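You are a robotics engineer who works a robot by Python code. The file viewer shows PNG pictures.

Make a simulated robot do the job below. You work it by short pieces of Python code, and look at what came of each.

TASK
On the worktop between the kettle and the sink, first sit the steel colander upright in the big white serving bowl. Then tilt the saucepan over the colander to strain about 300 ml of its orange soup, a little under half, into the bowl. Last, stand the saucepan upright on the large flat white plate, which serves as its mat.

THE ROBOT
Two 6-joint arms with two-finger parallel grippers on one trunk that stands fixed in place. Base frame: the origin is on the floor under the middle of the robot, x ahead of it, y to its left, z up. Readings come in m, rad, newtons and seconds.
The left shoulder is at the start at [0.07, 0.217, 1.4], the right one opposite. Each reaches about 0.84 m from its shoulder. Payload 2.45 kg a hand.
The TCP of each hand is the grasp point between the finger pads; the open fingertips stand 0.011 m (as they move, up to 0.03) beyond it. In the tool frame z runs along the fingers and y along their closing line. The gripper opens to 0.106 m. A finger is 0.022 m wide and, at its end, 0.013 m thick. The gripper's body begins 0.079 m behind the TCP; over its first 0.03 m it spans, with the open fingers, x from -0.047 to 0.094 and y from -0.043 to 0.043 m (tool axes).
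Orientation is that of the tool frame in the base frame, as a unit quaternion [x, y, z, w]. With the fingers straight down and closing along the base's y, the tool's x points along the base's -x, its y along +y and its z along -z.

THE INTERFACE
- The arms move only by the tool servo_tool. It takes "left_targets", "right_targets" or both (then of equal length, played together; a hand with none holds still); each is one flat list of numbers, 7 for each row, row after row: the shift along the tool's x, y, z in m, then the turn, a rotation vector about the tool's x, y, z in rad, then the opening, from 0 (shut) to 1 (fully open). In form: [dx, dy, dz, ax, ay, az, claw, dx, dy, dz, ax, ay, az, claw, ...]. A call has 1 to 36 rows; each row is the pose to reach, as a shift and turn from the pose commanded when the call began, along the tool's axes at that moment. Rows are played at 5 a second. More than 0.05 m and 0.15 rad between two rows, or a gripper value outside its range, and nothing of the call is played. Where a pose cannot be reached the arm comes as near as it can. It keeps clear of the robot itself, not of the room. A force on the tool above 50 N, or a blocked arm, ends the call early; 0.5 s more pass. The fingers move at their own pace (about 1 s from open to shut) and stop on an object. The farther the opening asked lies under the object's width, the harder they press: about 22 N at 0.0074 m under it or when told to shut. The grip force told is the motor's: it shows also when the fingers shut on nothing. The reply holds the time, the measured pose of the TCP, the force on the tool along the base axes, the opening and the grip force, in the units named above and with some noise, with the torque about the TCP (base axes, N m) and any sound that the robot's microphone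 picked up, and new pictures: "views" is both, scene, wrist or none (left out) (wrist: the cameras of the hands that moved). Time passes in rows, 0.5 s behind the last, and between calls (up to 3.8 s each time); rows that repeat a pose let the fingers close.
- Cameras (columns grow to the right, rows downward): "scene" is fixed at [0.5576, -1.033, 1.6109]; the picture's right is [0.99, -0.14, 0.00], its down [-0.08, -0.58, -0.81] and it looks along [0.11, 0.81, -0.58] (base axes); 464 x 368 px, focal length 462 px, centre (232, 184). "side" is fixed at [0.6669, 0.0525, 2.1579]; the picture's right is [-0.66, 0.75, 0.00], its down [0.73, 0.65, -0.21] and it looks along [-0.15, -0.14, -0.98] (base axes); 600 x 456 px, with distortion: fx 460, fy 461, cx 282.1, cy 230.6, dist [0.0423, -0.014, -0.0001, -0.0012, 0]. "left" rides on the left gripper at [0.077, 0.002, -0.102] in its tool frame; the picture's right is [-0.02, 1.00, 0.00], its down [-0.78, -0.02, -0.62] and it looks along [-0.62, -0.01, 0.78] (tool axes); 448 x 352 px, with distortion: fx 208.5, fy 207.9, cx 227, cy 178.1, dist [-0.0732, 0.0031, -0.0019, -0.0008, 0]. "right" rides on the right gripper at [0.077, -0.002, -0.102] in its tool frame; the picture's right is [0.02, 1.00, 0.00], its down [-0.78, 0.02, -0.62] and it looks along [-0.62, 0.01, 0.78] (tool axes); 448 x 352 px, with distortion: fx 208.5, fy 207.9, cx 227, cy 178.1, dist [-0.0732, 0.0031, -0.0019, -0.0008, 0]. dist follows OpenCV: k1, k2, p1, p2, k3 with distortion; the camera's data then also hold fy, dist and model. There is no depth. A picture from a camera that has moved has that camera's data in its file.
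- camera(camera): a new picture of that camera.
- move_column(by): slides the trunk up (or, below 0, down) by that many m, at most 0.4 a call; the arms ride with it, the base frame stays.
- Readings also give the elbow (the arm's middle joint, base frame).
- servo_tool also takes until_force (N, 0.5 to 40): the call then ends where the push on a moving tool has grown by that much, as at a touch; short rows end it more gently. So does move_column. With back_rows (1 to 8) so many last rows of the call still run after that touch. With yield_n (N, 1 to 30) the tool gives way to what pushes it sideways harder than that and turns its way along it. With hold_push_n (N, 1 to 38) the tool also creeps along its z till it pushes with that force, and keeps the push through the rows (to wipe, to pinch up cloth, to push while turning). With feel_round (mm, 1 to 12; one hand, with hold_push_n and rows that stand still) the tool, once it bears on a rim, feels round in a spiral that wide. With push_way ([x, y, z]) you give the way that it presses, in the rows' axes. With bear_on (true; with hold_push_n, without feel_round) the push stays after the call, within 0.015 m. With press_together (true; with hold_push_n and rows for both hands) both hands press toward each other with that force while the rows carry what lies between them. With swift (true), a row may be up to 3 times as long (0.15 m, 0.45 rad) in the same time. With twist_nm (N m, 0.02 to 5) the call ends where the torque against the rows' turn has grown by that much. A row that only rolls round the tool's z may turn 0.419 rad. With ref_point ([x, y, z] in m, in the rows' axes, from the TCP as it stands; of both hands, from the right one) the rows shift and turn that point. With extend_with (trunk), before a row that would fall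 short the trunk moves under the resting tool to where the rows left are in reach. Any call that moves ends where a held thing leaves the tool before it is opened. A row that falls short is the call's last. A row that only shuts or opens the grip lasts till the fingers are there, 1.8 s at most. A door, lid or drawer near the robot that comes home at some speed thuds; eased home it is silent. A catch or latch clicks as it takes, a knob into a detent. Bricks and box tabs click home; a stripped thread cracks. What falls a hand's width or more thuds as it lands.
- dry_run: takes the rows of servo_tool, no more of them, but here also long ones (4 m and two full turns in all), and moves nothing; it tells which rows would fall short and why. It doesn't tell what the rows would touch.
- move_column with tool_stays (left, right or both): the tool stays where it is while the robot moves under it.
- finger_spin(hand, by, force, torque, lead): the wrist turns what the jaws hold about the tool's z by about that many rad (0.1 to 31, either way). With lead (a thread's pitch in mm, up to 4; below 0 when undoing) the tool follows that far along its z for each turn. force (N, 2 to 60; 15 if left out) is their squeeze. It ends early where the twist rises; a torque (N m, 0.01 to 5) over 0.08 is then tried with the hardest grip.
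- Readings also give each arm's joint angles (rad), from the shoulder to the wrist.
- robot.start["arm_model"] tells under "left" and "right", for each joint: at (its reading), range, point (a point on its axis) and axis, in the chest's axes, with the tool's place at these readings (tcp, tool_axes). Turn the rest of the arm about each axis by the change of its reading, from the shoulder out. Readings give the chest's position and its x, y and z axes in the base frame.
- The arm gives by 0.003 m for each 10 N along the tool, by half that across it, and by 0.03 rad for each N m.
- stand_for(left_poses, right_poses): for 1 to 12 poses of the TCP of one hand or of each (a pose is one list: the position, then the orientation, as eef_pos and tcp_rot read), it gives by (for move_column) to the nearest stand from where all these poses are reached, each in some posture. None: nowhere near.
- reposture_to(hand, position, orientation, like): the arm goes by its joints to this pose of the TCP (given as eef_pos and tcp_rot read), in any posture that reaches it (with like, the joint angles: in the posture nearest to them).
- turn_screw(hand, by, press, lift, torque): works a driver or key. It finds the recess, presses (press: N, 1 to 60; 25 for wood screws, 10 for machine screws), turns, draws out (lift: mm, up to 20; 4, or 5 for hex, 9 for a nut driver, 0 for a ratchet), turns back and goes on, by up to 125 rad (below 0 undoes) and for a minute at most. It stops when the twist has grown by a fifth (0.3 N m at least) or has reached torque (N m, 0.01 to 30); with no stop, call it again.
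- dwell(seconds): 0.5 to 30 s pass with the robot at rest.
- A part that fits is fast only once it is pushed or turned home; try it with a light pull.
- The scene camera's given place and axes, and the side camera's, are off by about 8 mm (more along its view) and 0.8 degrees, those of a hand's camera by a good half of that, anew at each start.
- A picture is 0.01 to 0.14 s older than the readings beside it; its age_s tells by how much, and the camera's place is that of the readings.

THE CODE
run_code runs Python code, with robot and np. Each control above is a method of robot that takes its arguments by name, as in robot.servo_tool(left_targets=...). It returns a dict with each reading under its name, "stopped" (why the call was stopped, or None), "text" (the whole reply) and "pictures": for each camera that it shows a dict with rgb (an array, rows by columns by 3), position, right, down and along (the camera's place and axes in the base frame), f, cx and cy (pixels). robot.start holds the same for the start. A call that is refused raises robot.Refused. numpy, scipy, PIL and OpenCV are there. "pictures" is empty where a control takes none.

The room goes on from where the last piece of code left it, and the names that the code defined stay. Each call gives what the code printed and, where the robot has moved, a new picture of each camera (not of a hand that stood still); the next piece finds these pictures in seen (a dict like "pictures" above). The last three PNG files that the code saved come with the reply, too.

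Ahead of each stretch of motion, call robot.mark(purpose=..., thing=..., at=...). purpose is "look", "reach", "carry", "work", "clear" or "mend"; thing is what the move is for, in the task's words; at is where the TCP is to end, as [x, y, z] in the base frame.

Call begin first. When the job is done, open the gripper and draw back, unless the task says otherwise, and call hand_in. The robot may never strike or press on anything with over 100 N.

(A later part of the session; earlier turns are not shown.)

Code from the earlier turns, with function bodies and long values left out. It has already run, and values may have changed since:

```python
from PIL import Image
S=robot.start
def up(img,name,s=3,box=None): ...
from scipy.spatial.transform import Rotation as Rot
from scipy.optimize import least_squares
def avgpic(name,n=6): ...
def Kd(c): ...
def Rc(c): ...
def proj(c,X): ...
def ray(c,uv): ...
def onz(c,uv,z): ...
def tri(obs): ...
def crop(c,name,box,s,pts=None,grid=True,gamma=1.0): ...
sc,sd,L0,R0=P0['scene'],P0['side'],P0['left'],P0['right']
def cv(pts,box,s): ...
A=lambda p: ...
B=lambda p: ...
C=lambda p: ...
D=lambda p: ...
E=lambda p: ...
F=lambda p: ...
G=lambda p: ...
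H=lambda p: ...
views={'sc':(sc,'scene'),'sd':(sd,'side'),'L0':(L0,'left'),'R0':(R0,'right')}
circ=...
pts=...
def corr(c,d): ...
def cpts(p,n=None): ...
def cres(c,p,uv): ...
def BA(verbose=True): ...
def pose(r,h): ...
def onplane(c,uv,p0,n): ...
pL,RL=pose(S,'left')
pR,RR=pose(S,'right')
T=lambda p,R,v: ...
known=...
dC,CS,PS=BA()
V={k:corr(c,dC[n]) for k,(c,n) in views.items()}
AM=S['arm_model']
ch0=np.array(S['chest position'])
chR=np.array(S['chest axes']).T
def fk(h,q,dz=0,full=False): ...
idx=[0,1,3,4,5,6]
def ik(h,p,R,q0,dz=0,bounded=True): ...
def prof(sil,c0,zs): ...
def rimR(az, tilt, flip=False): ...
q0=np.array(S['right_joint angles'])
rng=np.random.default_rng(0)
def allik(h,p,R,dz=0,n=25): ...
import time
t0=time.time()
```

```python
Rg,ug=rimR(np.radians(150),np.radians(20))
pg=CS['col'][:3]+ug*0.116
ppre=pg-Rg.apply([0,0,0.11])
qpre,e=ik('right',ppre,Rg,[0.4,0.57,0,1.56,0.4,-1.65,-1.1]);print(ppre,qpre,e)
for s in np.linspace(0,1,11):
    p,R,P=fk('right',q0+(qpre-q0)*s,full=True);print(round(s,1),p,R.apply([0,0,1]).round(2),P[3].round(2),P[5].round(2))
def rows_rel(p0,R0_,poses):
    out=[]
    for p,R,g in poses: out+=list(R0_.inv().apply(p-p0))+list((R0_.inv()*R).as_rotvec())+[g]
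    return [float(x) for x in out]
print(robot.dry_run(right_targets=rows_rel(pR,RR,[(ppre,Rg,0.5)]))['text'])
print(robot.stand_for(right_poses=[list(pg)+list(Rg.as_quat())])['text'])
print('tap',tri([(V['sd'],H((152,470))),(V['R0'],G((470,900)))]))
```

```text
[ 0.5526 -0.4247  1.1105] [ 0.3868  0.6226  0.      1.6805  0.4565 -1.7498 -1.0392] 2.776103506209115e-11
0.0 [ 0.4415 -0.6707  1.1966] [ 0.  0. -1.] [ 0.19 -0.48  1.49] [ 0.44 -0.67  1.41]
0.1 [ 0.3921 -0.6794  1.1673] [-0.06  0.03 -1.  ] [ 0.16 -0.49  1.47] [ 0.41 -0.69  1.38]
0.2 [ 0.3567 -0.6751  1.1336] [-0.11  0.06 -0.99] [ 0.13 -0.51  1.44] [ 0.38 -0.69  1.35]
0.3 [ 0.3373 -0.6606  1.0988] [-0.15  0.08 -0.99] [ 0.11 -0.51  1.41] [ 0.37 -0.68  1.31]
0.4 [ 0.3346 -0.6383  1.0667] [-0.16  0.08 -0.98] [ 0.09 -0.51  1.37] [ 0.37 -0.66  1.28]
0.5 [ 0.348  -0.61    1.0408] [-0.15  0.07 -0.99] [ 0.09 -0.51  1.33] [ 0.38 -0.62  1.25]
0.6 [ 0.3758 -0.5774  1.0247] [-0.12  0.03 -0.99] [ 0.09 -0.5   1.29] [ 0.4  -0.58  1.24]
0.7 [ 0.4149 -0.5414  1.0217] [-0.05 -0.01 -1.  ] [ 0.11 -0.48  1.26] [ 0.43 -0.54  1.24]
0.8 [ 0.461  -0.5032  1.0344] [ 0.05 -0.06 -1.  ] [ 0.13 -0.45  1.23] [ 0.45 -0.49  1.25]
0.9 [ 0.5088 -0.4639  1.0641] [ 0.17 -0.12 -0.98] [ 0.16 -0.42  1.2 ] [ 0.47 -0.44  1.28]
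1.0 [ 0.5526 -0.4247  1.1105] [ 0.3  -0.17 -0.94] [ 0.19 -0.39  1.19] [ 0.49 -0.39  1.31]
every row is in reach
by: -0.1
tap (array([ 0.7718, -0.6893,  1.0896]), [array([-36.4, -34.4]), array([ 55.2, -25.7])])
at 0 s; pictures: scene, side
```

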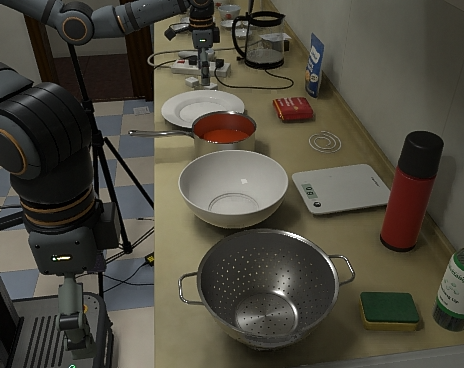

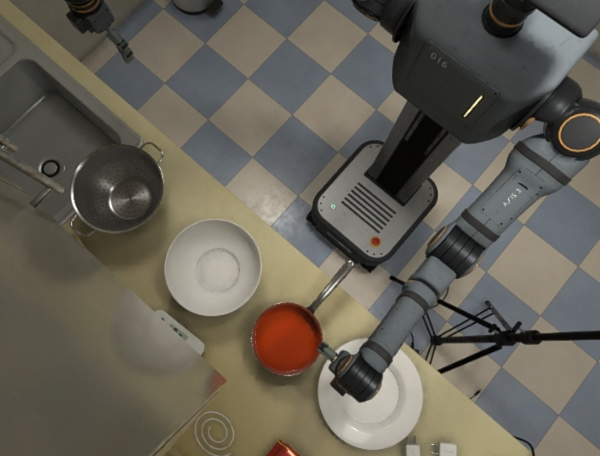

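```python
# dark box on the gripper's -x side
for vn,(p,R),uv in [('R',(pR,RR),cv([(768,503),(735,335),(748,210),(787,385)],(0,170),6.5)),('L',(pL,RL),cv([(768,468),(762,335)],(150,0),11))]:
    X=onplane(V['sc'],uv,T(p,R,[-0.047,0,0]),R.apply([1,0,0]));print(vn,R.inv().apply(X-p))
    X=onplane(V['sc'],uv,T(p,R,[0,-0.012,0]),R.apply([0,1,0]));print(vn,R.inv().apply(X-p))
Rin,Hin=0.0847,0.0885
xx=np.linspace(-Rin,Rin,2001)
def vol(thd,H=Hin,Rl=0.088):
    h=np.clip(H-(Rl-xx)*np.tan(np.radians(thd)),0,H);return np.sum(h*2*np.sqrt(np.maximum(Rin**2-xx**2,0)))*(xx[1]-xx[0])*1e6
print([(t,round(vol(t))) for t in range(28,56,2)])
def toolB(al): 
    z=np.array([np.cos(al),0,-np.sin(al)]);x=np.array([np.sin(al),0,np.cos(al)]);return Rot.from_matrix(np.c_[x,np.cross(z,x),z])
al=np.radians(31);RB=toolB(al);tB=np.array([-0.125,0,-0.008])-RB.apply([0,0,0.015])
print('grasp',[q.round(2).tolist() for q in allik('left',CS['pan'][:3]+tB,RB)])
print('grasp +.06',[q.round(2).tolist() for q in allik('left',CS['pan'][:3]+tB,RB,0.06)])
def panpose(L,psi,phi,thd):
    d=np.array([np.cos(phi),np.sin(phi),0]);R=Rot.from_rotvec([0,0,psi])*Rot.from_rotvec(np.cross([0,0,1],d)*np.radians(thd))
    return np.array(L)-R.apply(d*0.089),R
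for psi in (-20,-30,-40,-50,-60):
  for phi in (0,-20,-40,-60,-90):
    o=[]
    for thd,zl,e in ((0,1.13,0.08),(33,1.08,0.02),(50,1.06,0.02)):
        a=np.radians(psi+phi);L=np.r_[CS['bowl'][:2]-e*np.array([np.cos(a),np.sin(a)]),zl]
        p,R=panpose(L,np.radians(psi),np.radians(phi),thd)
        q,er=ik('left',p+R.apply(tB),R*RB,[0.3,-0.3,0,1.4,0.3,-0.9,2.8],bounded=False)
        o.append((q[idx].round(2).tolist(),round(er,3)))
    print(psi,phi,o)
```

```text
R [[-0.047  -0.0134 -0.0888]
 [-0.047  -0.0107 -0.1203]
 [-0.047   0.0183 -0.1205]
 [-0.047   0.0203 -0.0825]]
R [[-0.0467 -0.012  -0.0875]
 [-0.0473 -0.012  -0.1214]
 [-0.0528 -0.012  -0.1441]
 [-0.0531 -0.012  -0.1108]]
L [[-0.047  -0.0126 -0.0875]
 [-0.047  -0.0062 -0.1182]]
L [[-0.0471 -0.012  -0.0873]
 [-0.0464 -0.012  -0.1201]]
[(28, 940), (30, 856), (32, 778), (34, 706), (36, 641), (38, 581), (40, 527), (42, 477), (44, 432), (46, 390), (48, 352), (50, 317), (52, 285), (54, 255)]
grasp []
grasp +.06 []
-20 0 [([-0.94, -1.57, 2.2, 0.44, -1.34, 1.02], np.float64(0.097)), ([0.02, -1.57, 1.69, -1.37, -1.29, 2.64], np.float64(0.029)), ([0.75, -0.93, 1.3, -0.75, -1.99, 3.05], np.float64(0.0))]
-20 -20 [([-0.79, -1.57, 2.3, 0.25, -1.29, 1.19], np.float64(0.066)), ([-0.0, -1.57, 1.67, -1.49, -1.18, 2.58], np.float64(0.033)), ([0.62, -1.07, 1.3, -1.16, -1.79, 2.84], np.float64(0.0))]
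-20 -40 [([-0.65, -1.57, 2.3, 0.09, -1.13, 1.31], np.float64(0.031)), ([-0.08, -1.57, 1.68, -1.54, -0.96, 2.49], np.float64(0.04)), ([-0.03, -1.57, 1.44, -1.94, -1.08, 2.75], np.float64(0.001))]
-20 -60 [([-0.38, -1.19, 2.21, -0.07, -0.98, 1.84], np.float64(0.0)), ([-0.24, -1.57, 1.73, -1.42, -0.61, 2.29], np.float64(0.04)), ([-0.21, -1.57, 1.45, -2.2, -0.73, 2.87], np.float64(0.026))]
-20 -90 [([0.06, -0.62, 1.91, -0.1, -1.02, 2.52], np.float64(0.0)), ([-0.38, -1.37, 1.78, -0.24, -0.26, 1.34], np.float64(0.0)), ([-0.52, -1.47, 1.67, -1.58, 0.17, 2.35], np.float64(0.0))]
-30 0 [([-0.75, -1.57, 2.34, 0.14, -1.4, 1.17], np.float64(0.05)), ([0.0, -1.57, 1.84, -1.24, -1.29, 2.3], np.float64(0.01)), ([0.78, -0.84, 1.35, -0.66, -2.04, 2.85], np.float64(0.0))]
-30 -20 [([-0.65, -1.57, 2.36, 0.04, -1.29, 1.25], np.float64(0.015)), ([-0.02, -1.57, 1.83, -1.3, -1.15, 2.19], np.float64(0.014)), ([0.61, -1.02, 1.4, -1.08, -1.79, 2.58], np.float64(0.0))]
-30 -40 [([-0.28, -0.75, 2.27, 0.12, -1.24, 2.11], np.float64(0.0)), ([-0.11, -1.57, 1.86, -1.23, -0.93, 2.01], np.float64(0.018)), ([-0.07, -1.62, 1.57, -1.82, -0.94, 2.41], np.float64(0.0))]
-30 -60 [([-0.03, -0.42, 2.09, 0.21, -1.22, 2.43], np.float64(0.0)), ([-0.26, -1.57, 1.9, -0.9, -0.65, 1.65], np.float64(0.012)), ([-0.21, -1.57, 1.64, -1.71, -0.58, 2.25], np.float64(0.022))]
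-30 -90 [([0.25, -0.34, 1.75, 0.2, -1.11, 2.54], np.float64(0.0)), ([-0.09, -0.95, 1.8, -0.31, -0.62, 1.78], np.float64(0.0)), ([-0.23, -1.1, 1.74, -0.19, -0.3, 1.26], np.float64(0.0))]
-40 0 [([-0.54, -1.3, 2.39, 0.05, -1.41, 1.45], np.float64(0.0)), ([0.32, -1.05, 1.87, -0.77, -1.75, 2.28], np.float64(0.0)), ([0.83, -0.73, 1.34, -0.52, -2.08, 2.68], np.float64(0.0))]
-40 -20 [([-0.2, -0.4, 2.28, 0.38, -1.36, 2.27], np.float64(0.0)), ([0.25, -1.11, 1.89, -0.88, -1.54, 2.1], np.float64(0.0)), ([0.65, -0.92, 1.45, -0.93, -1.83, 2.38], np.float64(0.0))]
-40 -40 [([-0.0, -0.14, 2.1, 0.51, -1.3, 2.46], np.float64(0.0)), ([0.14, -1.13, 1.92, -0.82, -1.3, 1.93], np.float64(0.0)), ([0.26, -1.22, 1.65, -1.27, -1.27, 2.09], np.float64(0.0))]
-40 -60 [([0.18, -0.1, 1.88, 0.54, -1.25, 2.47], np.float64(0.0)), ([0.09, -0.98, 1.91, -0.57, -1.13, 1.84], np.float64(0.0)), ([-0.22, -1.57, 1.8, -1.16, -0.56, 1.58], np.float64(0.002))]
-40 -90 [([0.44, -0.17, 1.52, 0.47, -1.14, 2.44], np.float64(0.0)), ([0.11, -0.64, 1.74, -0.06, -0.84, 1.83], np.float64(0.0)), ([-0.03, -0.8, 1.74, -0.08, -0.57, 1.42], np.float64(0.0))]
-50 0 [([-0.13, -0.16, 2.24, 0.62, -1.42, 2.32], np.float64(0.0)), ([0.51, -0.69, 1.79, -0.36, -1.97, 2.31], np.float64(0.0)), ([0.9, -0.62, 1.28, -0.36, -2.1, 2.54], np.float64(0.0))]
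-50 -20 [([0.04, 0.06, 2.06, 0.78, -1.33, 2.42], np.float64(0.0)), ([0.46, -0.72, 1.81, -0.46, -1.81, 2.13], np.float64(0.0)), ([0.72, -0.78, 1.45, -0.74, -1.88, 2.22], np.float64(0.0))]
-50 -40 [([0.22, 0.08, 1.84, 0.82, -1.31, 2.38], np.float64(0.0)), ([0.38, -0.7, 1.84, -0.41, -1.59, 1.99], np.float64(0.0)), ([0.42, -0.97, 1.66, -0.93, -1.46, 1.92], np.float64(0.0))]
-50 -60 [([0.4, 0.03, 1.59, 0.79, -1.27, 2.32], np.float64(0.0)), ([0.3, -0.61, 1.82, -0.21, -1.35, 1.91], np.float64(0.0)), ([0.17, -0.99, 1.8, -0.7, -1.08, 1.63], np.float64(0.0))]
-50 -90 [([0.65, -0.09, 1.19, 0.7, -1.15, 2.24], np.float64(0.0)), ([0.28, -0.42, 1.62, 0.22, -0.95, 1.8], np.float64(0.0)), ([0.14, -0.55, 1.67, 0.17, -0.74, 1.44], np.float64(0.0))]
-60 0 [([0.1, 0.15, 1.99, 0.98, -1.4, 2.32], np.float64(0.0)), ([0.65, -0.45, 1.64, -0.03, -2.02, 2.31], np.float64(0.0)), ([0.99, -0.52, 1.17, -0.21, -2.08, 2.4], np.float64(0.0))]
-60 -20 [([0.27, 0.19, 1.76, 1.03, -1.38, 2.26], np.float64(0.0)), ([0.61, -0.46, 1.67, -0.11, -1.88, 2.13], np.float64(0.0)), ([0.8, -0.65, 1.39, -0.53, -1.9, 2.1], np.float64(0.0))]
-60 -40 [([0.46, 0.14, 1.49, 1.0, -1.37, 2.17], np.float64(0.0)), ([0.54, -0.44, 1.69, -0.07, -1.67, 1.99], np.float64(0.0)), ([0.55, -0.75, 1.62, -0.62, -1.59, 1.82], np.float64(0.0))]
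-60 -60 [([0.65, 0.07, 1.19, 0.95, -1.31, 2.08], np.float64(0.0)), ([0.47, -0.37, 1.65, 0.09, -1.41, 1.89], np.float64(0.0)), ([0.36, -0.68, 1.73, -0.36, -1.28, 1.62], np.float64(0.0))]
-60 -90 [([0.96, -0.06, 0.66, 0.9, -1.12, 1.93], np.float64(0.0)), ([0.45, -0.27, 1.42, 0.5, -1.0, 1.69], np.float64(0.0)), ([0.31, -0.36, 1.52, 0.44, -0.84, 1.37], np.float64(0.0))]
at 0 s; pictures: none, as the robot has not moved
```

```python
rgL=np.array(AM['left']['range'])
def marg(q,h='left'):
    rg=np.array(AM[h]['range']);return np.minimum(q-rg[:,0],rg[:,1]-q)[idx].min()
for dz in (0,0.06):
  for ald in (20,26,31,40,55,90):
    o=[]
    for rho in (0,8,16):
        R=Rot.from_rotvec([-np.radians(rho),0,0])*toolB(np.radians(ald));p=np.array([0.555,0.0775,0.966])-R.apply([0,0,0.015])
        q,er=ik('left',p,R,[0.0,-0.3,0,1.4,-0.3,-0.9,3.0],dz,bounded=False);o.append((q[idx].round(2).tolist(),float(round(er,3))))
    print(dz,ald,o)
for psi in (-50,-60,-70,-80,-90):
  for phi in (90,60,30,0,-30,-60,-90):
    o=[]
    for thd,zl,e in ((0,1.13,0.04),(34,1.085,0.03),(48,1.065,0.03)):
        a=np.radians(psi+phi);L=np.r_[CS['bowl'][:2]-e*np.array([np.cos(a),np.sin(a)]),zl]
        p,R=panpose(L,np.radians(psi),np.radians(phi),thd)
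        q,er=ik('left',p+R.apply(tB),R*RB,[0.5,-0.2,0,1.4,0.3,-1.4,2.2],0.06,bounded=False)
        o.append((q[idx].round(2).tolist(),float(round(er,3)),float(round(marg(q),2))))
    if min(x[2] for x in o)>-0.15: print(psi,phi,o)
```

```text
0 20 [([-0.28, -0.48, 1.65, -0.22, -0.14, 2.88], 0.0), ([-0.28, -0.44, 1.66, 0.09, -0.17, 2.75], 0.0), ([-0.28, -0.41, 1.67, 0.33, -0.2, 2.68], 0.0)]
0 26 [([-0.27, -0.51, 1.7, -0.3, -0.31, 2.93], 0.0), ([-0.27, -0.46, 1.72, -0.08, -0.34, 2.89], 0.0), ([-0.26, -0.41, 1.73, 0.12, -0.37, 2.88], 0.0)]
0 31 [([-0.25, -0.53, 1.74, -0.35, -0.45, 2.95], 0.0), ([-0.24, -0.47, 1.75, -0.15, -0.48, 2.94], 0.0), ([-0.24, -0.41, 1.76, 0.04, -0.51, 2.96], 0.0)]
0 40 [([-0.18, -0.55, 1.76, -0.42, -0.69, 2.98], 0.0), ([-0.18, -0.47, 1.79, -0.22, -0.73, 3.0], 0.0), ([-0.17, -0.39, 1.8, -0.03, -0.76, 3.04], 0.0)]
0 55 [([-0.01, -0.52, 1.72, -0.48, -1.08, 3.06], 0.0), ([-0.01, -0.43, 1.75, -0.26, -1.13, 3.08], 0.0), ([-0.01, -0.33, 1.77, -0.05, -1.15, 3.13], 0.0)]
0 90 [([0.51, -0.32, 1.22, -0.29, -1.75, 3.25], 0.0), ([0.5, -0.25, 1.26, -0.09, -1.75, 3.25], 0.0), ([0.48, -0.18, 1.28, 0.12, -1.74, 3.25], 0.0)]
0.06 20 [([-0.2, -0.37, 1.41, -2.04, -0.06, 4.82], 0.0), ([-0.2, -0.35, 1.42, 0.84, 0.0, 2.1], 0.0), ([-0.2, -0.32, 1.42, 1.43, -0.05, 1.66], 0.0)]
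0.06 26 [([-0.2, -0.4, 1.48, -0.61, -0.17, 3.36], 0.0), ([-0.2, -0.36, 1.49, -0.17, -0.17, 3.08], 0.0), ([-0.2, -0.32, 1.5, 0.22, -0.19, 2.87], 0.0)]
0.06 31 [([-0.19, -0.41, 1.52, -0.48, -0.3, 3.21], 0.0), ([-0.19, -0.37, 1.54, -0.18, -0.32, 3.08], 0.0), ([-0.19, -0.32, 1.54, 0.1, -0.33, 2.99], 0.0)]
0.06 40 [([-0.14, -0.43, 1.57, -0.44, -0.55, 3.15], 0.0), ([-0.15, -0.37, 1.59, -0.2, -0.57, 3.1], 0.0), ([-0.14, -0.31, 1.6, 0.03, -0.59, 3.07], 0.0)]
0.06 55 [([-0.0, -0.43, 1.55, -0.43, -0.94, 3.15], 0.0), ([-0.01, -0.35, 1.58, -0.21, -0.96, 3.14], 0.0), ([-0.01, -0.27, 1.59, 0.01, -0.97, 3.14], 0.0)]
0.06 90 [([0.51, -0.29, 1.04, -0.25, -1.57, 3.29], 0.0), ([0.49, -0.23, 1.09, -0.06, -1.57, 3.25], 0.0), ([0.48, -0.16, 1.1, 0.14, -1.57, 3.21], 0.0)]
-50 -90 [([0.5, -0.15, 1.23, 0.67, -1.06, 2.16], 0.0, 0.25), ([0.26, -0.35, 1.48, 0.33, -0.8, 1.73], 0.0, 0.05), ([0.16, -0.43, 1.51, 0.3, -0.62, 1.44], 0.0, -0.03)]
-60 30 [([-0.07, -0.26, 1.96, 0.65, -1.39, 2.06], 0.0, 0.14), ([0.5, -0.41, 1.65, 0.2, -1.99, 2.52], 0.0, -0.01), ([0.8, -0.38, 1.24, 0.22, -2.06, 2.68], 0.0, -0.05)]
-60 0 [([0.1, -0.02, 1.8, 0.85, -1.33, 2.13], 0.0, 0.38), ([0.54, -0.44, 1.64, -0.05, -1.94, 2.25], 0.0, -0.04), ([0.79, -0.52, 1.3, -0.26, -2.0, 2.33], 0.0, -0.12)]
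-60 -90 [([0.77, -0.1, 0.81, 0.87, -1.08, 1.91], 0.0, 0.31), ([0.44, -0.23, 1.26, 0.6, -0.86, 1.56], 0.0, 0.17), ([0.33, -0.29, 1.34, 0.59, -0.72, 1.29], 0.0, 0.12)]
-70 90 [([0.06, -0.51, 1.72, 0.46, -1.44, 1.88], 0.0, -0.11), ([0.36, -0.28, 1.37, 0.86, -1.57, 2.42], 0.0, 0.12), ([0.48, -0.21, 1.14, 1.03, -1.58, 2.54], 0.0, 0.19)]
-70 60 [([0.05, -0.29, 1.82, 0.67, -1.49, 1.96], 0.0, 0.11), ([0.51, -0.25, 1.45, 0.66, -1.86, 2.54], 0.0, 0.15), ([0.75, -0.22, 1.09, 0.72, -1.9, 2.69], 0.0, 0.11)]
-70 30 [([0.15, -0.04, 1.73, 0.91, -1.45, 2.02], 0.0, 0.37), ([0.66, -0.26, 1.42, 0.4, -2.0, 2.41], 0.0, 0.01), ([0.96, -0.3, 0.97, 0.31, -2.02, 2.51], 0.0, -0.02)]
-70 0 [([0.33, 0.08, 1.49, 1.03, -1.42, 1.97], 0.0, 0.48), ([0.7, -0.29, 1.43, 0.17, -1.92, 2.16], 0.0, 0.09), ([0.91, -0.42, 1.13, -0.11, -1.96, 2.19], 0.0, -0.02)]
-70 -30 [([0.58, 0.07, 1.12, 1.04, -1.37, 1.85], 0.0, 0.48), ([0.64, -0.27, 1.45, 0.14, -1.66, 1.93], 0.0, 0.13), ([0.66, -0.49, 1.42, -0.29, -1.67, 1.84], 0.0, -0.09)]
-70 -60 [([0.91, 0.01, 0.56, 1.04, -1.23, 1.66], 0.0, 0.41), ([0.59, -0.21, 1.33, 0.37, -1.28, 1.71], 0.0, 0.2), ([0.47, -0.38, 1.5, 0.06, -1.23, 1.58], 0.0, 0.03)]
-70 -90 [([1.12, -0.09, 0.19, 1.04, -1.0, 1.57], 0.02, 0.16), ([0.67, -0.15, 0.92, 0.86, -0.91, 1.32], 0.0, 0.25), ([0.53, -0.19, 1.07, 0.86, -0.8, 1.08], 0.0, 0.21)]
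-80 90 [([0.24, -0.31, 1.57, 0.69, -1.55, 1.87], 0.0, 0.09), ([0.56, -0.18, 1.09, 0.98, -1.67, 2.29], 0.0, 0.22), ([0.74, -0.14, 0.74, 1.1, -1.67, 2.36], 0.0, 0.26)]
-80 60 [([0.26, -0.11, 1.59, 0.9, -1.57, 1.9], 0.0, 0.3), ([0.71, -0.16, 1.14, 0.76, -1.9, 2.37], 0.0, 0.11), ([1.03, -0.16, 0.6, 0.75, -1.87, 2.42], 0.0, 0.14)]
-80 30 [([0.39, 0.05, 1.41, 1.06, -1.55, 1.85], 0.0, 0.46), ([0.85, -0.18, 1.1, 0.49, -1.97, 2.22], 0.0, 0.04), ([1.25, -0.24, 0.45, 0.37, -1.87, 2.27], 0.0, 0.14)]
-80 0 [([0.63, 0.1, 1.04, 1.1, -1.52, 1.72], 0.0, 0.49), ([0.88, -0.2, 1.13, 0.3, -1.86, 2.0], 0.0, 0.15), ([1.07, -0.34, 0.86, 0.01, -1.87, 2.04], 0.0, 0.06)]
-80 -30 [([1.11, 0.07, 0.19, 1.09, -1.33, 1.39], 0.004, 0.16), ([0.82, -0.19, 1.15, 0.31, -1.6, 1.78], 0.0, 0.22), ([0.8, -0.38, 1.24, -0.09, -1.64, 1.73], 0.0, 0.02)]
-80 -60 [([1.14, -0.01, 0.19, 1.05, -1.16, 1.45], 0.039, 0.16), ([0.81, -0.14, 0.97, 0.56, -1.24, 1.51], 0.0, 0.26), ([0.64, -0.26, 1.26, 0.29, -1.23, 1.44], 0.0, 0.14)]
-80 -90 [([1.14, -0.11, 0.19, 1.01, -1.01, 1.51], 0.061, 0.16), ([1.09, -0.12, 0.19, 1.17, -0.87, 0.88], 0.008, 0.16), ([0.83, -0.13, 0.58, 1.15, -0.86, 0.76], 0.0, 0.27)]
-90 90 [([0.43, -0.18, 1.33, 0.86, -1.63, 1.76], 0.0, 0.22), ([0.86, -0.13, 0.61, 1.02, -1.72, 2.05], 0.0, 0.27), ([1.07, -0.11, 0.19, 1.08, -1.67, 2.08], 0.018, 0.16)]
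-90 60 [([0.49, -0.02, 1.27, 1.02, -1.66, 1.73], 0.0, 0.35), ([1.01, -0.12, 0.62, 0.76, -1.86, 2.09], 0.0, 0.14), ([1.27, -0.14, 0.19, 0.7, -1.77, 2.17], 0.026, 0.16)]
-90 30 [([0.69, 0.08, 0.94, 1.09, -1.64, 1.6], 0.0, 0.37), ([1.16, -0.13, 0.55, 0.51, -1.84, 1.95], 0.0, 0.17), ([1.4, -0.23, 0.19, 0.36, -1.74, 2.06], 0.026, 0.16)]
-90 0 [([1.12, 0.09, 0.19, 1.06, -1.47, 1.3], 0.012, 0.16), ([1.15, -0.15, 0.63, 0.37, -1.71, 1.78], 0.0, 0.25), ([1.44, -0.28, 0.19, 0.15, -1.58, 1.86], 0.001, 0.12)]
-90 -30 [([1.15, 0.04, 0.19, 1.04, -1.3, 1.35], 0.053, 0.16), ([1.1, -0.14, 0.65, 0.43, -1.47, 1.55], 0.0, 0.26), ([0.97, -0.3, 0.96, 0.08, -1.56, 1.59], 0.0, 0.11)]
-90 -60 [([1.16, -0.04, 0.19, 1.01, -1.13, 1.41], 0.085, 0.16), ([1.24, -0.11, 0.19, 0.77, -1.06, 1.14], 0.006, 0.16), ([0.85, -0.19, 0.91, 0.49, -1.18, 1.24], 0.0, 0.21)]
-90 -90 [([1.16, -0.13, 0.19, 0.97, -1.01, 1.46], 0.101, 0.16), ([1.11, -0.13, 0.19, 1.13, -0.9, 0.85], 0.047, 0.16), ([1.07, -0.13, 0.19, 1.27, -0.87, 0.53], 0.03, 0.16)]
at 0 s; pictures: none, as the robot has not moved
```

```python
from scipy.interpolate import PchipInterpolator, CubicSpline
from scipy.spatial.transform import Slerp
CMD={'left':[pL,RL,1.0],'right':[pR,RR,1.0]}
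def show(r,hs=('left','right')):
    print('t',r['t'],'stopped',r['stopped'],'chest',r.get('chest position'))
    for h in hs:
        print(h,{k[len(h)+1:]:np.round(v,4).tolist() for k,v in r.items() if k.startswith(h+'_')})
    for l in r['text'].split('\n'):
        if not l.startswith(('left_','right_','t:','chest','trunk')): print('  >',l)
def play(left=None,right=None,dry=False,**kw):
    a={}
    for h,ps in (('left',left),('right',right)):
        if ps is not None: a[h+'_targets']=rows_rel(CMD[h][0],CMD[h][1],ps)
    if dry: return robot.dry_run(**a)['text']
    r=robot.servo_tool(**a,**kw)
    for h,ps in (('left',left),('right',right)):
        if ps is not None:
            CMD[h]=list(ps[-1]) if not r['stopped'] else [*pose(r,h),ps[-1][2]]
    return r
def ease(n): 
    s=np.arange(1,n+1)/n; return s*s*(3-2*s)
def line(a,b,n,s=None):
    sl=Slerp([0,1],Rot.concatenate([a[1],b[1]]))
    return [(a[0]+(b[0]-a[0])*t,sl(t),a[2]+(b[2]-a[2])*t) for t in (ease(n) if s is None else s)]
def bez(P,t):
    P=[np.array(p,float) for p in P]
    while len(P)>1: P=[a+(b-a)*t for a,b in zip(P[:-1],P[1:])]
    return P[0]
pg=np.r_[CS['col'][:2],1.004]+ug*0.1166
ppre=pg-Rg.apply([0,0,0.115])
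robot.mark(purpose='reach',thing='steel colander',at=pg.tolist())
try:
    r=robot.reposture_to(hand='right',position=ppre.tolist(),orientation=Rg.as_quat().tolist(),like=qpre.tolist())
    show(r); CMD['right']=[ppre,Rg,1.0]; print(ppre,Rg.as_quat())
except robot.Refused as e: print('refused',e)
```

```text
t 3.8 stopped None chest [0.0047, -0.0007, 1.399]
left {'eef_pos': [0.6402, 0.2151, 1.0757], 'tcp_rot': [0.001, 1.0, 0.002, -0.001], 'ft_force': [-0.5, -0.3, -0.4], 'torque': [-0.01, -0.02, -0.02], 'width': 0.106, 'grip_force': 0.1, 'joint angles': [0.883, 0.0, 0.0, 0.969, -0.002, -1.852, -0.002], 'elbow': [0.3178, 0.2169, 1.2345]}
right {'eef_pos': [0.5505, -0.4242, 1.1121], 'tcp_rot': [-0.491, 0.854, -0.149, 0.085], 'ft_force': [0.5, 0.1, 0.6], 'torque': [0.01, -0.02, -0.01], 'width': 0.1061, 'grip_force': 0.1, 'joint angles': [0.382, 0.635, 0.0, 1.705, 0.469, -1.765, -1.025], 'elbow': [0.1862, -0.3945, 1.188]}
[ 0.5506 -0.4235  1.1121] [-0.4924  0.8529 -0.1504  0.0868]
at 4 s; pictures: scene, right, side
```

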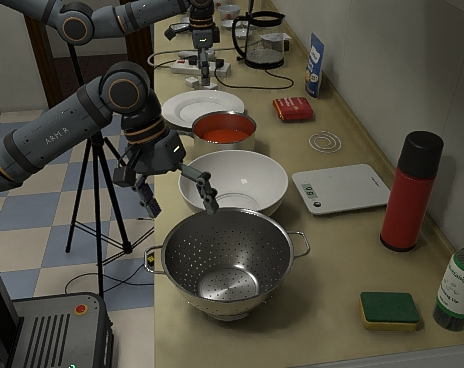

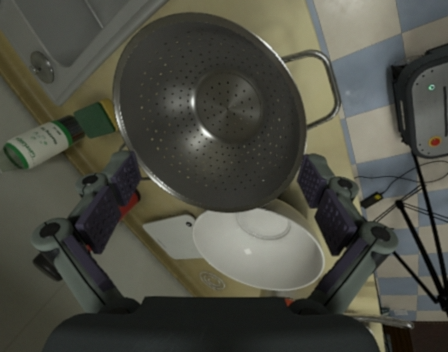

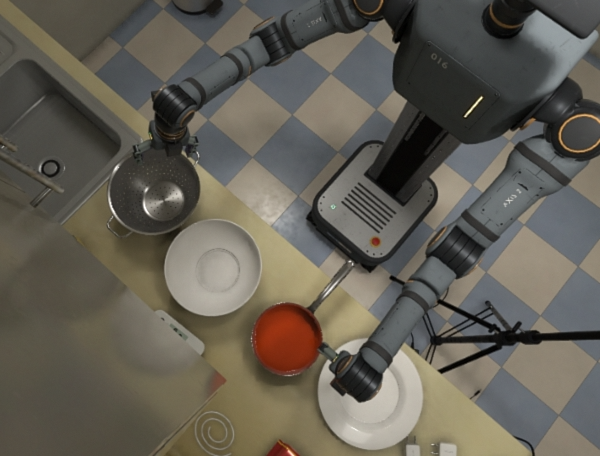

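```python
print(r['text'])
P1={k:avgpic(k,4) for k in ['scene','side','right']}
C1={k:corr(P1[k],dC[k]) for k in P1}
print(tri([(C1['scene'],(228.5,289)),(C1['side'],(163,200)),(C1['right'],(230,108))]))
crop(P1['scene'],'a.png',(130,185,330,335),7,gamma=0.8)
crop(P1['side'],'b.png',(95,125,220,250),9,gamma=0.8)
crop(P1['right'],'c.png',(95,0,355,305),4.5,gamma=0.8)
```

```text
t: 3.8
left_eef_pos: [0.6402, 0.2151, 1.0757]
left_tcp_rot: [0.001, 1.0, 0.002, -0.001]
left_ft_force: [-0.5, -0.3, -0.4]
left_torque: [-0.01, -0.02, -0.02]
left_width: 0.106
left_grip_force: 0.1
left_joint angles: [0.883, 0.0, 0.0, 0.969, -0.002, -1.852, -0.002]
left_elbow: [0.3178, 0.2169, 1.2345]
right_eef_pos: [0.5505, -0.4242, 1.1121]
right_tcp_rot: [-0.491, 0.854, -0.149, 0.085]
right_ft_force: [0.5, 0.1, 0.6]
right_torque: [0.01, -0.02, -0.01]
right_width: 0.1061
right_grip_force: 0.1
right_joint angles: [0.382, 0.635, 0.0, 1.705, 0.469, -1.765, -1.025]
right_elbow: [0.1862, -0.3945, 1.188]
trunk travel left (down, up): [-0.873, 0.067]
chest position: [0.0047, -0.0007, 1.399]
chest axes: [[1.0, 0.0, -0.0036], [0.0, 1.0, 0.0008], [0.0036, -0.0008, 1.0]]
(array([ 0.6264, -0.4294,  0.9015]), [array([-0.2,  0.1]), array([1., 0.]), array([-1.9, -0.4])])
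at 4 s; pictures: a.png, b.png, c.png
```

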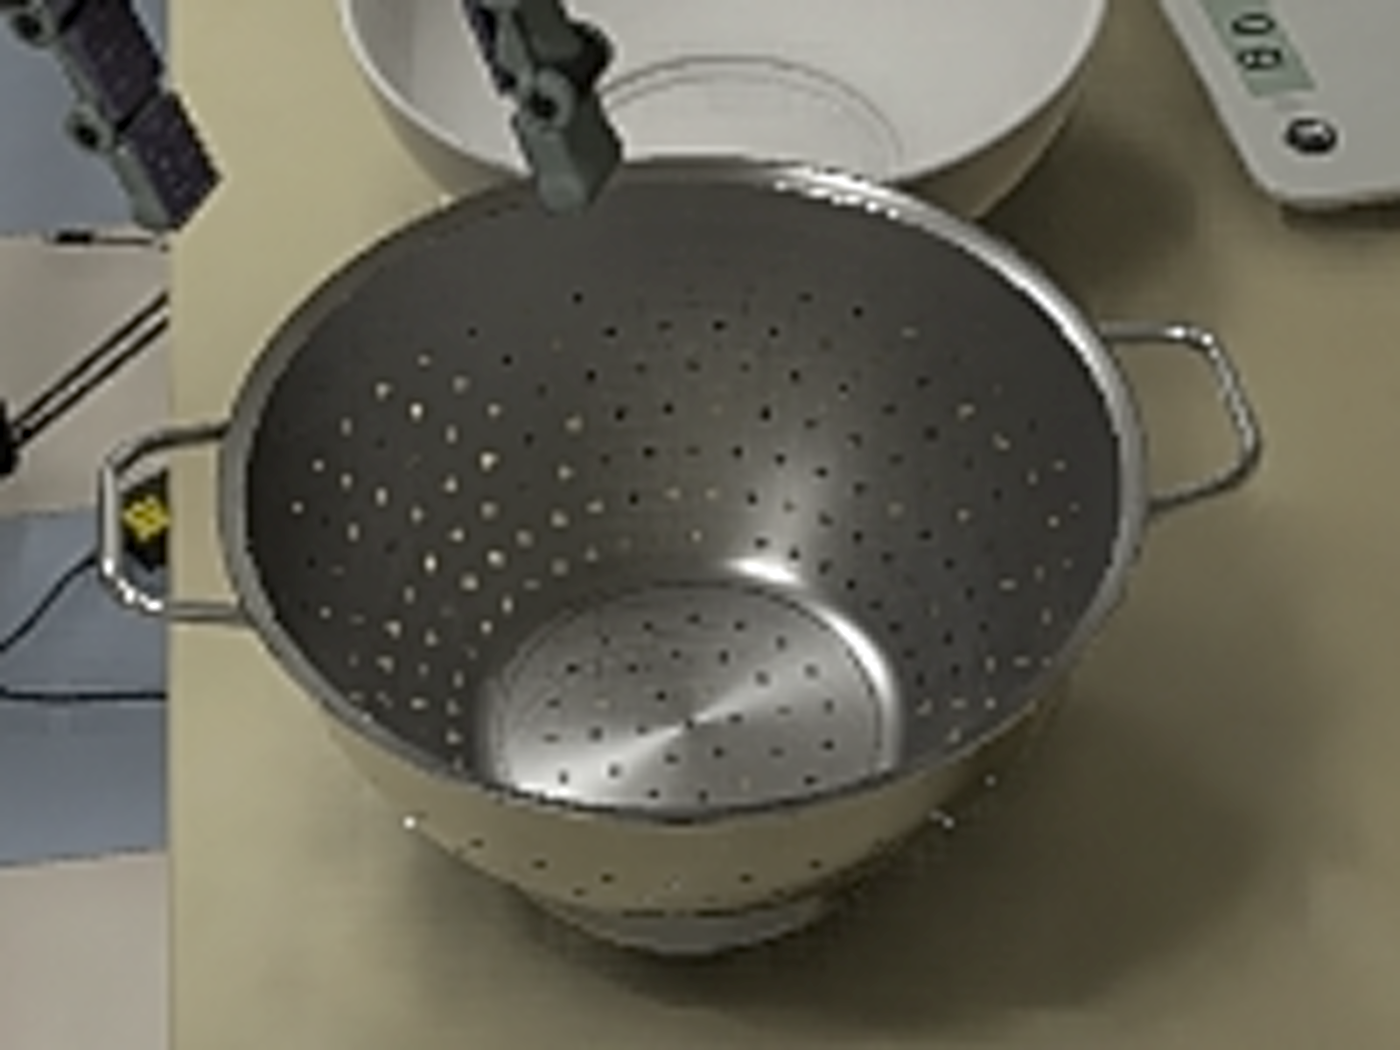

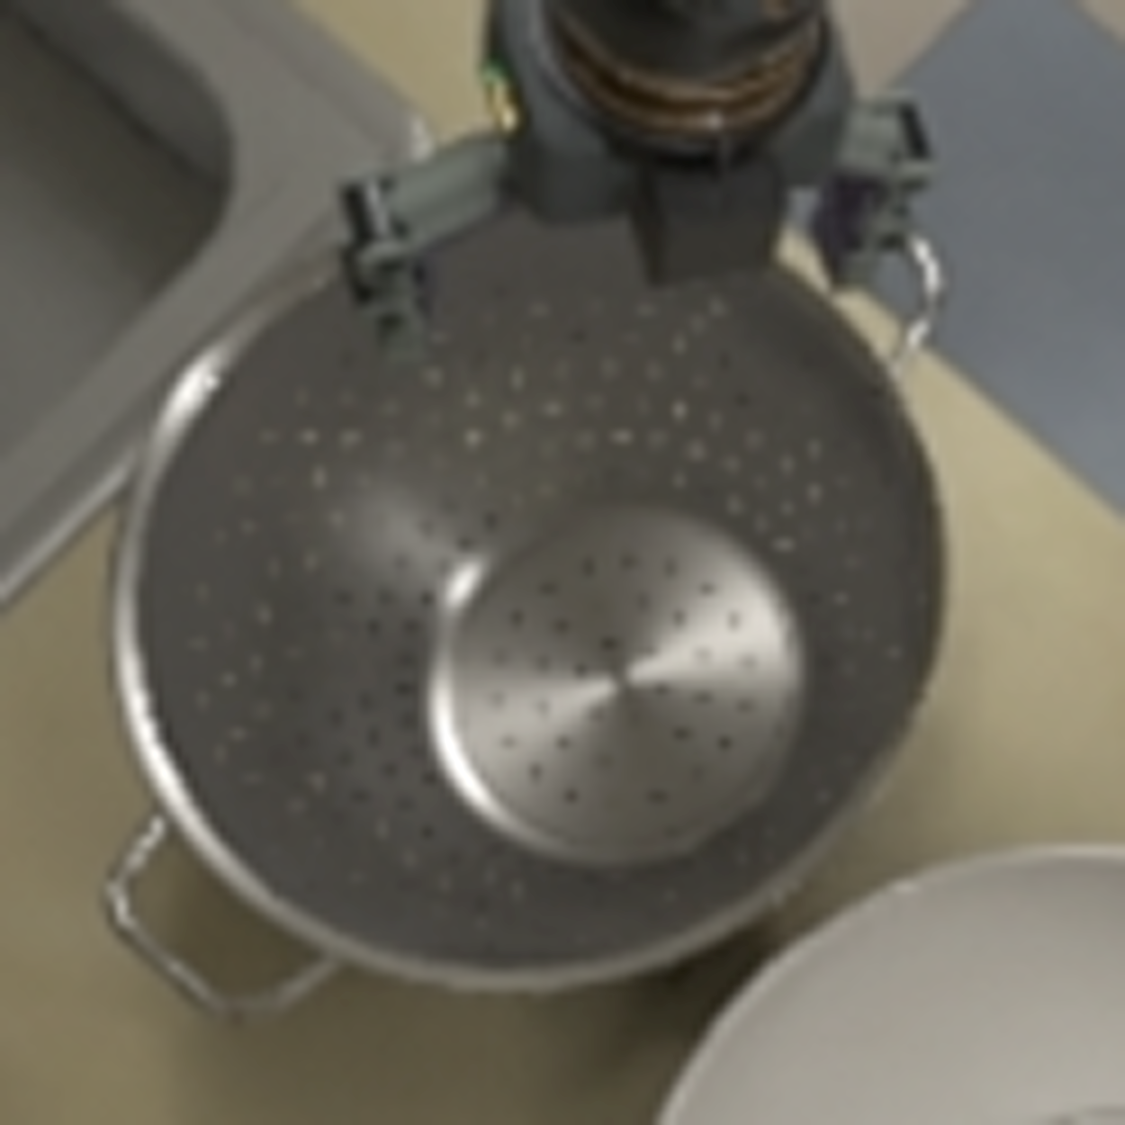

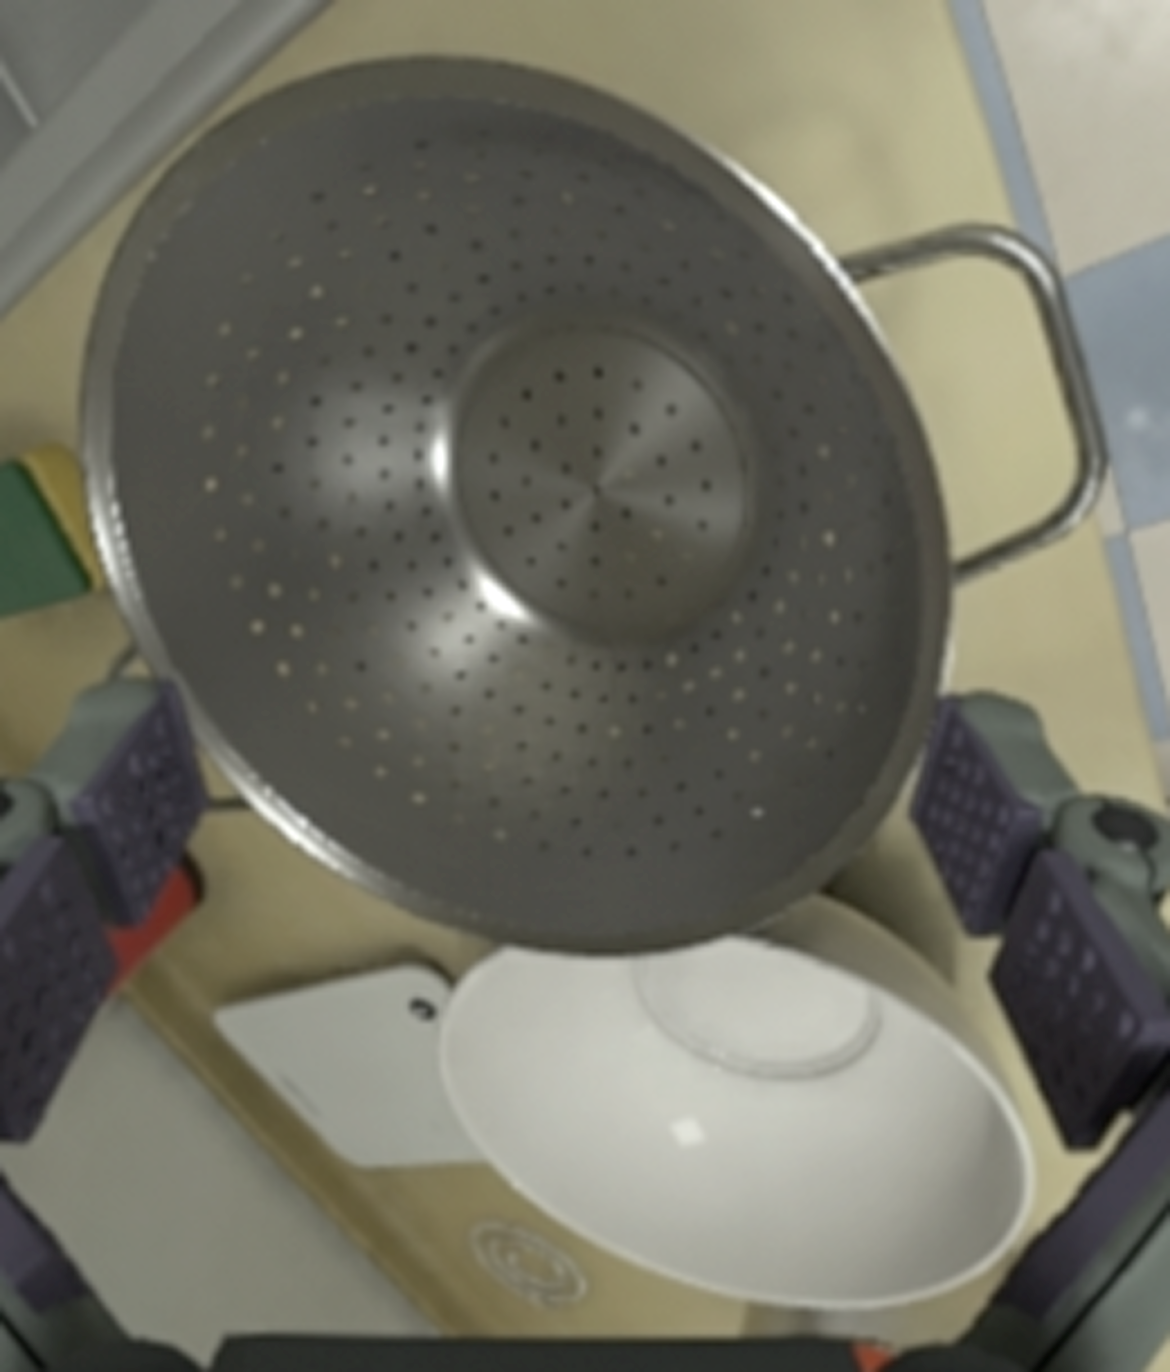

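```python
views['R1']=(P1['right'],'right')
A1=lambda p:cv(p,(130,185),7);B1=lambda p:cv(p,(95,125),9);E1=lambda p:cv(p,(95,0),4.5)
circ['col2']=dict(x0=[0.626,-0.429,1.007,0.12],obs={'sc':A1([(217,510),(250,380),(340,268),(470,190),(680,153),(860,178),(1010,255),(1110,360),(1149,500),(1110,635),(1000,738),(850,803),(680,823),(500,796),(350,722),(250,620)]),
 'sd':B1([(113,620),(150,440),(240,320),(900,380),(946,560),(915,730),(820,870),(670,965),(510,992),(350,960),(210,870),(135,750)]),
 'R1':E1([(80,410),(110,270),(200,140),(320,72),(440,54),(580,78),(720,148),(850,265),(925,410),(953,570),(935,720),(860,855),(750,928),(610,955),(480,940),(340,875),(230,780),(140,650),(95,540)])})
circ['bowl']['obs']['R1']=E1([(440,1050),(460,985),(470,1130),(560,1215),(700,1282),(850,1307),(970,1283),(1033,1180),(1005,1095),(920,1010),(810,955)])
circ['bowl_in']['obs']['R1']=E1([(634,970),(660,1030),(720,1068),(790,1079),(850,1062),(881,1015)])
pts['colc2']=dict(x0=[0.626,-0.429,0.9],obs={'sc':A1((690,724)),'sd':B1((622,680)),'R1':E1((596,489))})
pts['btn']['obs']['R1']=E1((421,1008))
dC,CS,PS=BA(False)
V={k:corr(c,dC[n]) for k,(c,n) in views.items()}
pg=np.r_[CS['col2'][:2],1.004]+ug*0.1166
Rs,us=rimR(np.radians(175),np.radians(20))
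q=np.array(r['right_joint angles'])
for dz in (0,0.06):
  for nm,p,R in [('pre',pg-Rg.apply([0,0,0.06]),Rg),('grasp',pg,Rg),('lift',pg+[0.02,0,0.125],Rg),('carry',np.r_[CS['bowl'][:2],1.13]+us*0.1166,Rs),('set',np.r_[CS['bowl'][:2],1.015]+us*0.1166,Rs)]:
    q,e=ik('right',p,R,q,dz,bounded=False);print(dz,nm,p,q.round(2),round(e,4))
d=np.abs(P1['side']['rgb'].astype(int)-sd['rgb']).max(2).clip(0,63).astype(np.uint8)*4
Image.fromarray(d).save('a.png')
```

```text
scene [ 0.001   0.0031  0.012  -0.0172 -0.0084  0.0044]
side [-0.0005 -0.001   0.0016 -0.0034 -0.0008  0.0005]
left [-0.0022  0.0017  0.0044  0.0032 -0.0054 -0.0029]
right [ 0.0035 -0.0017  0.002   0.0065  0.0104  0.0031]
bowl [ 0.6708 -0.1808  0.9825  0.1243] [0.0007 0.0008 0.001  0.0003]
pan [0.6803 0.0785 0.9745 0.0891] [0.0008 0.0007 0.0009 0.0003]
soup [0.6811 0.0788 0.9163 0.0846] [0.0009 0.0008 0.0013 0.0006]
plate [0.6401 0.3291 0.9067 0.1349] [0.0011 0.001  0.0014 0.0005]
plate_in [0.6397 0.3293 0.889  0.0777] [0.0011 0.001  0.0016 0.0004]
col [ 0.685  -0.5009  1.0078  0.1199] [0.0009 0.0007 0.0011 0.0003]
bowl_in [ 0.6708 -0.1812  0.8981  0.0602] [0.0008 0.0008 0.0012 0.0005]
col2 [ 0.6268 -0.427   1.0071  0.1199] [0.0007 0.0006 0.0009 0.0004]
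colc [ 0.6852 -0.5008  0.9021]
btn [ 0.867  -0.2014  0.9023]
htip [0.4222 0.0757 0.9783]
spin [0.9784 0.0952 0.8839]
drain [ 0.7873 -0.8521  0.7103]
ch1 [ 0.5379 -0.5047  1.0054]
ch2 [ 0.8322 -0.4962  1.0051]
colc2 [ 0.6269 -0.4277  0.9027]
0 pre [ 0.508  -0.3585  1.0604] [ 0.17  0.49  0.    1.9   0.32 -1.75 -0.95] 0.0
0 grasp [ 0.5258 -0.3687  1.004 ] [ 0.17  0.42  0.    1.72  0.25 -1.58 -1.01] 0.0
0 lift [ 0.5458 -0.3687  1.129 ] [ 0.4   0.47  0.    1.81  0.31 -1.89 -1.02] 0.0
0 carry [ 0.5547 -0.1706  1.13  ] [ 0.42 -0.23  0.    1.86 -0.28 -1.92 -1.57] 0.0
0 set [ 0.5547 -0.1706  1.015 ] [ 0.24 -0.19  0.    1.72 -0.22 -1.61 -1.52] 0.0
0.06 pre [ 0.508  -0.3585  1.0604] [ 0.1   0.42  0.    1.8   0.24 -1.59 -0.98] 0.0
0.06 grasp [ 0.5258 -0.3687  1.004 ] [ 0.13  0.36  0.    1.58  0.19 -1.41 -1.04] 0.0
0.06 lift [ 0.5458 -0.3687  1.129 ] [ 0.31  0.44  0.    1.75  0.27 -1.74 -1.03] 0.0
0.06 carry [ 0.5547 -0.1706  1.13  ] [ 0.31 -0.21  0.    1.8  -0.25 -1.76 -1.54] 0.0
0.06 set [ 0.5547 -0.1706  1.015 ] [ 0.2  -0.17  0.    1.58 -0.2  -1.44 -1.49] 0.0
at 4 s; pictures: a.png
```

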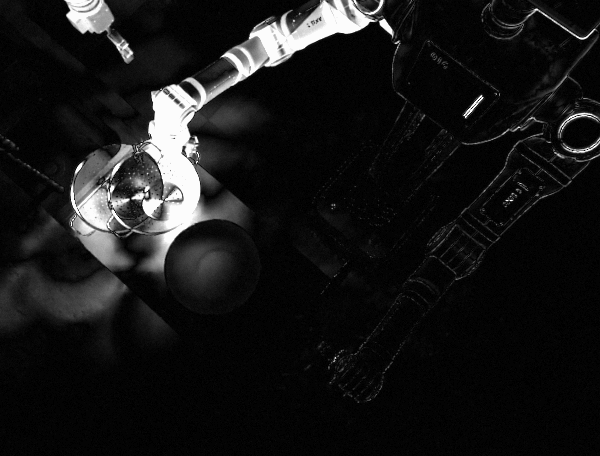

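```python
robot.mark(purpose='reach',thing='steel colander',at=pg.tolist())
p0=CMD['right'][0]; back=lambda d:pg-Rg.apply([0,0,d])
ps=[(bez([p0,back(0.115),back(0.095),back(0.06),pg],t),Rg,1-0.6*min(1,t*1.5)) for t in ease(10)]
r=play(right=ps,views='both');show(r,['right']);print(pg)
c=corr(r['pictures']['right'],dC['right'])
crop(c,'a.png',(0,0,448,352),3,proj(c,cpts(CS['col2'],120)),gamma=0.8)
```

```text
t 6.5 stopped None chest [0.0044, -0.0004, 1.399]
right {'eef_pos': [0.5257, -0.3688, 1.0044], 'tcp_rot': [-0.491, 0.854, -0.15, 0.087], 'ft_force': [-0.1, 0.5, 0.3], 'torque': [0.0, -0.02, -0.02], 'width': 0.0423, 'grip_force': 0.0, 'joint angles': [0.159, 0.433, 0.0, 1.738, 0.255, -1.587, -1.004], 'elbow': [0.1445, -0.3427, 1.1398]}
  > right joints allow a turn about the tool's z of: [4.014, -1.92]
[ 0.5258 -0.3687  1.004 ]
at 6 s; pictures: scene, right, side, a.png
```

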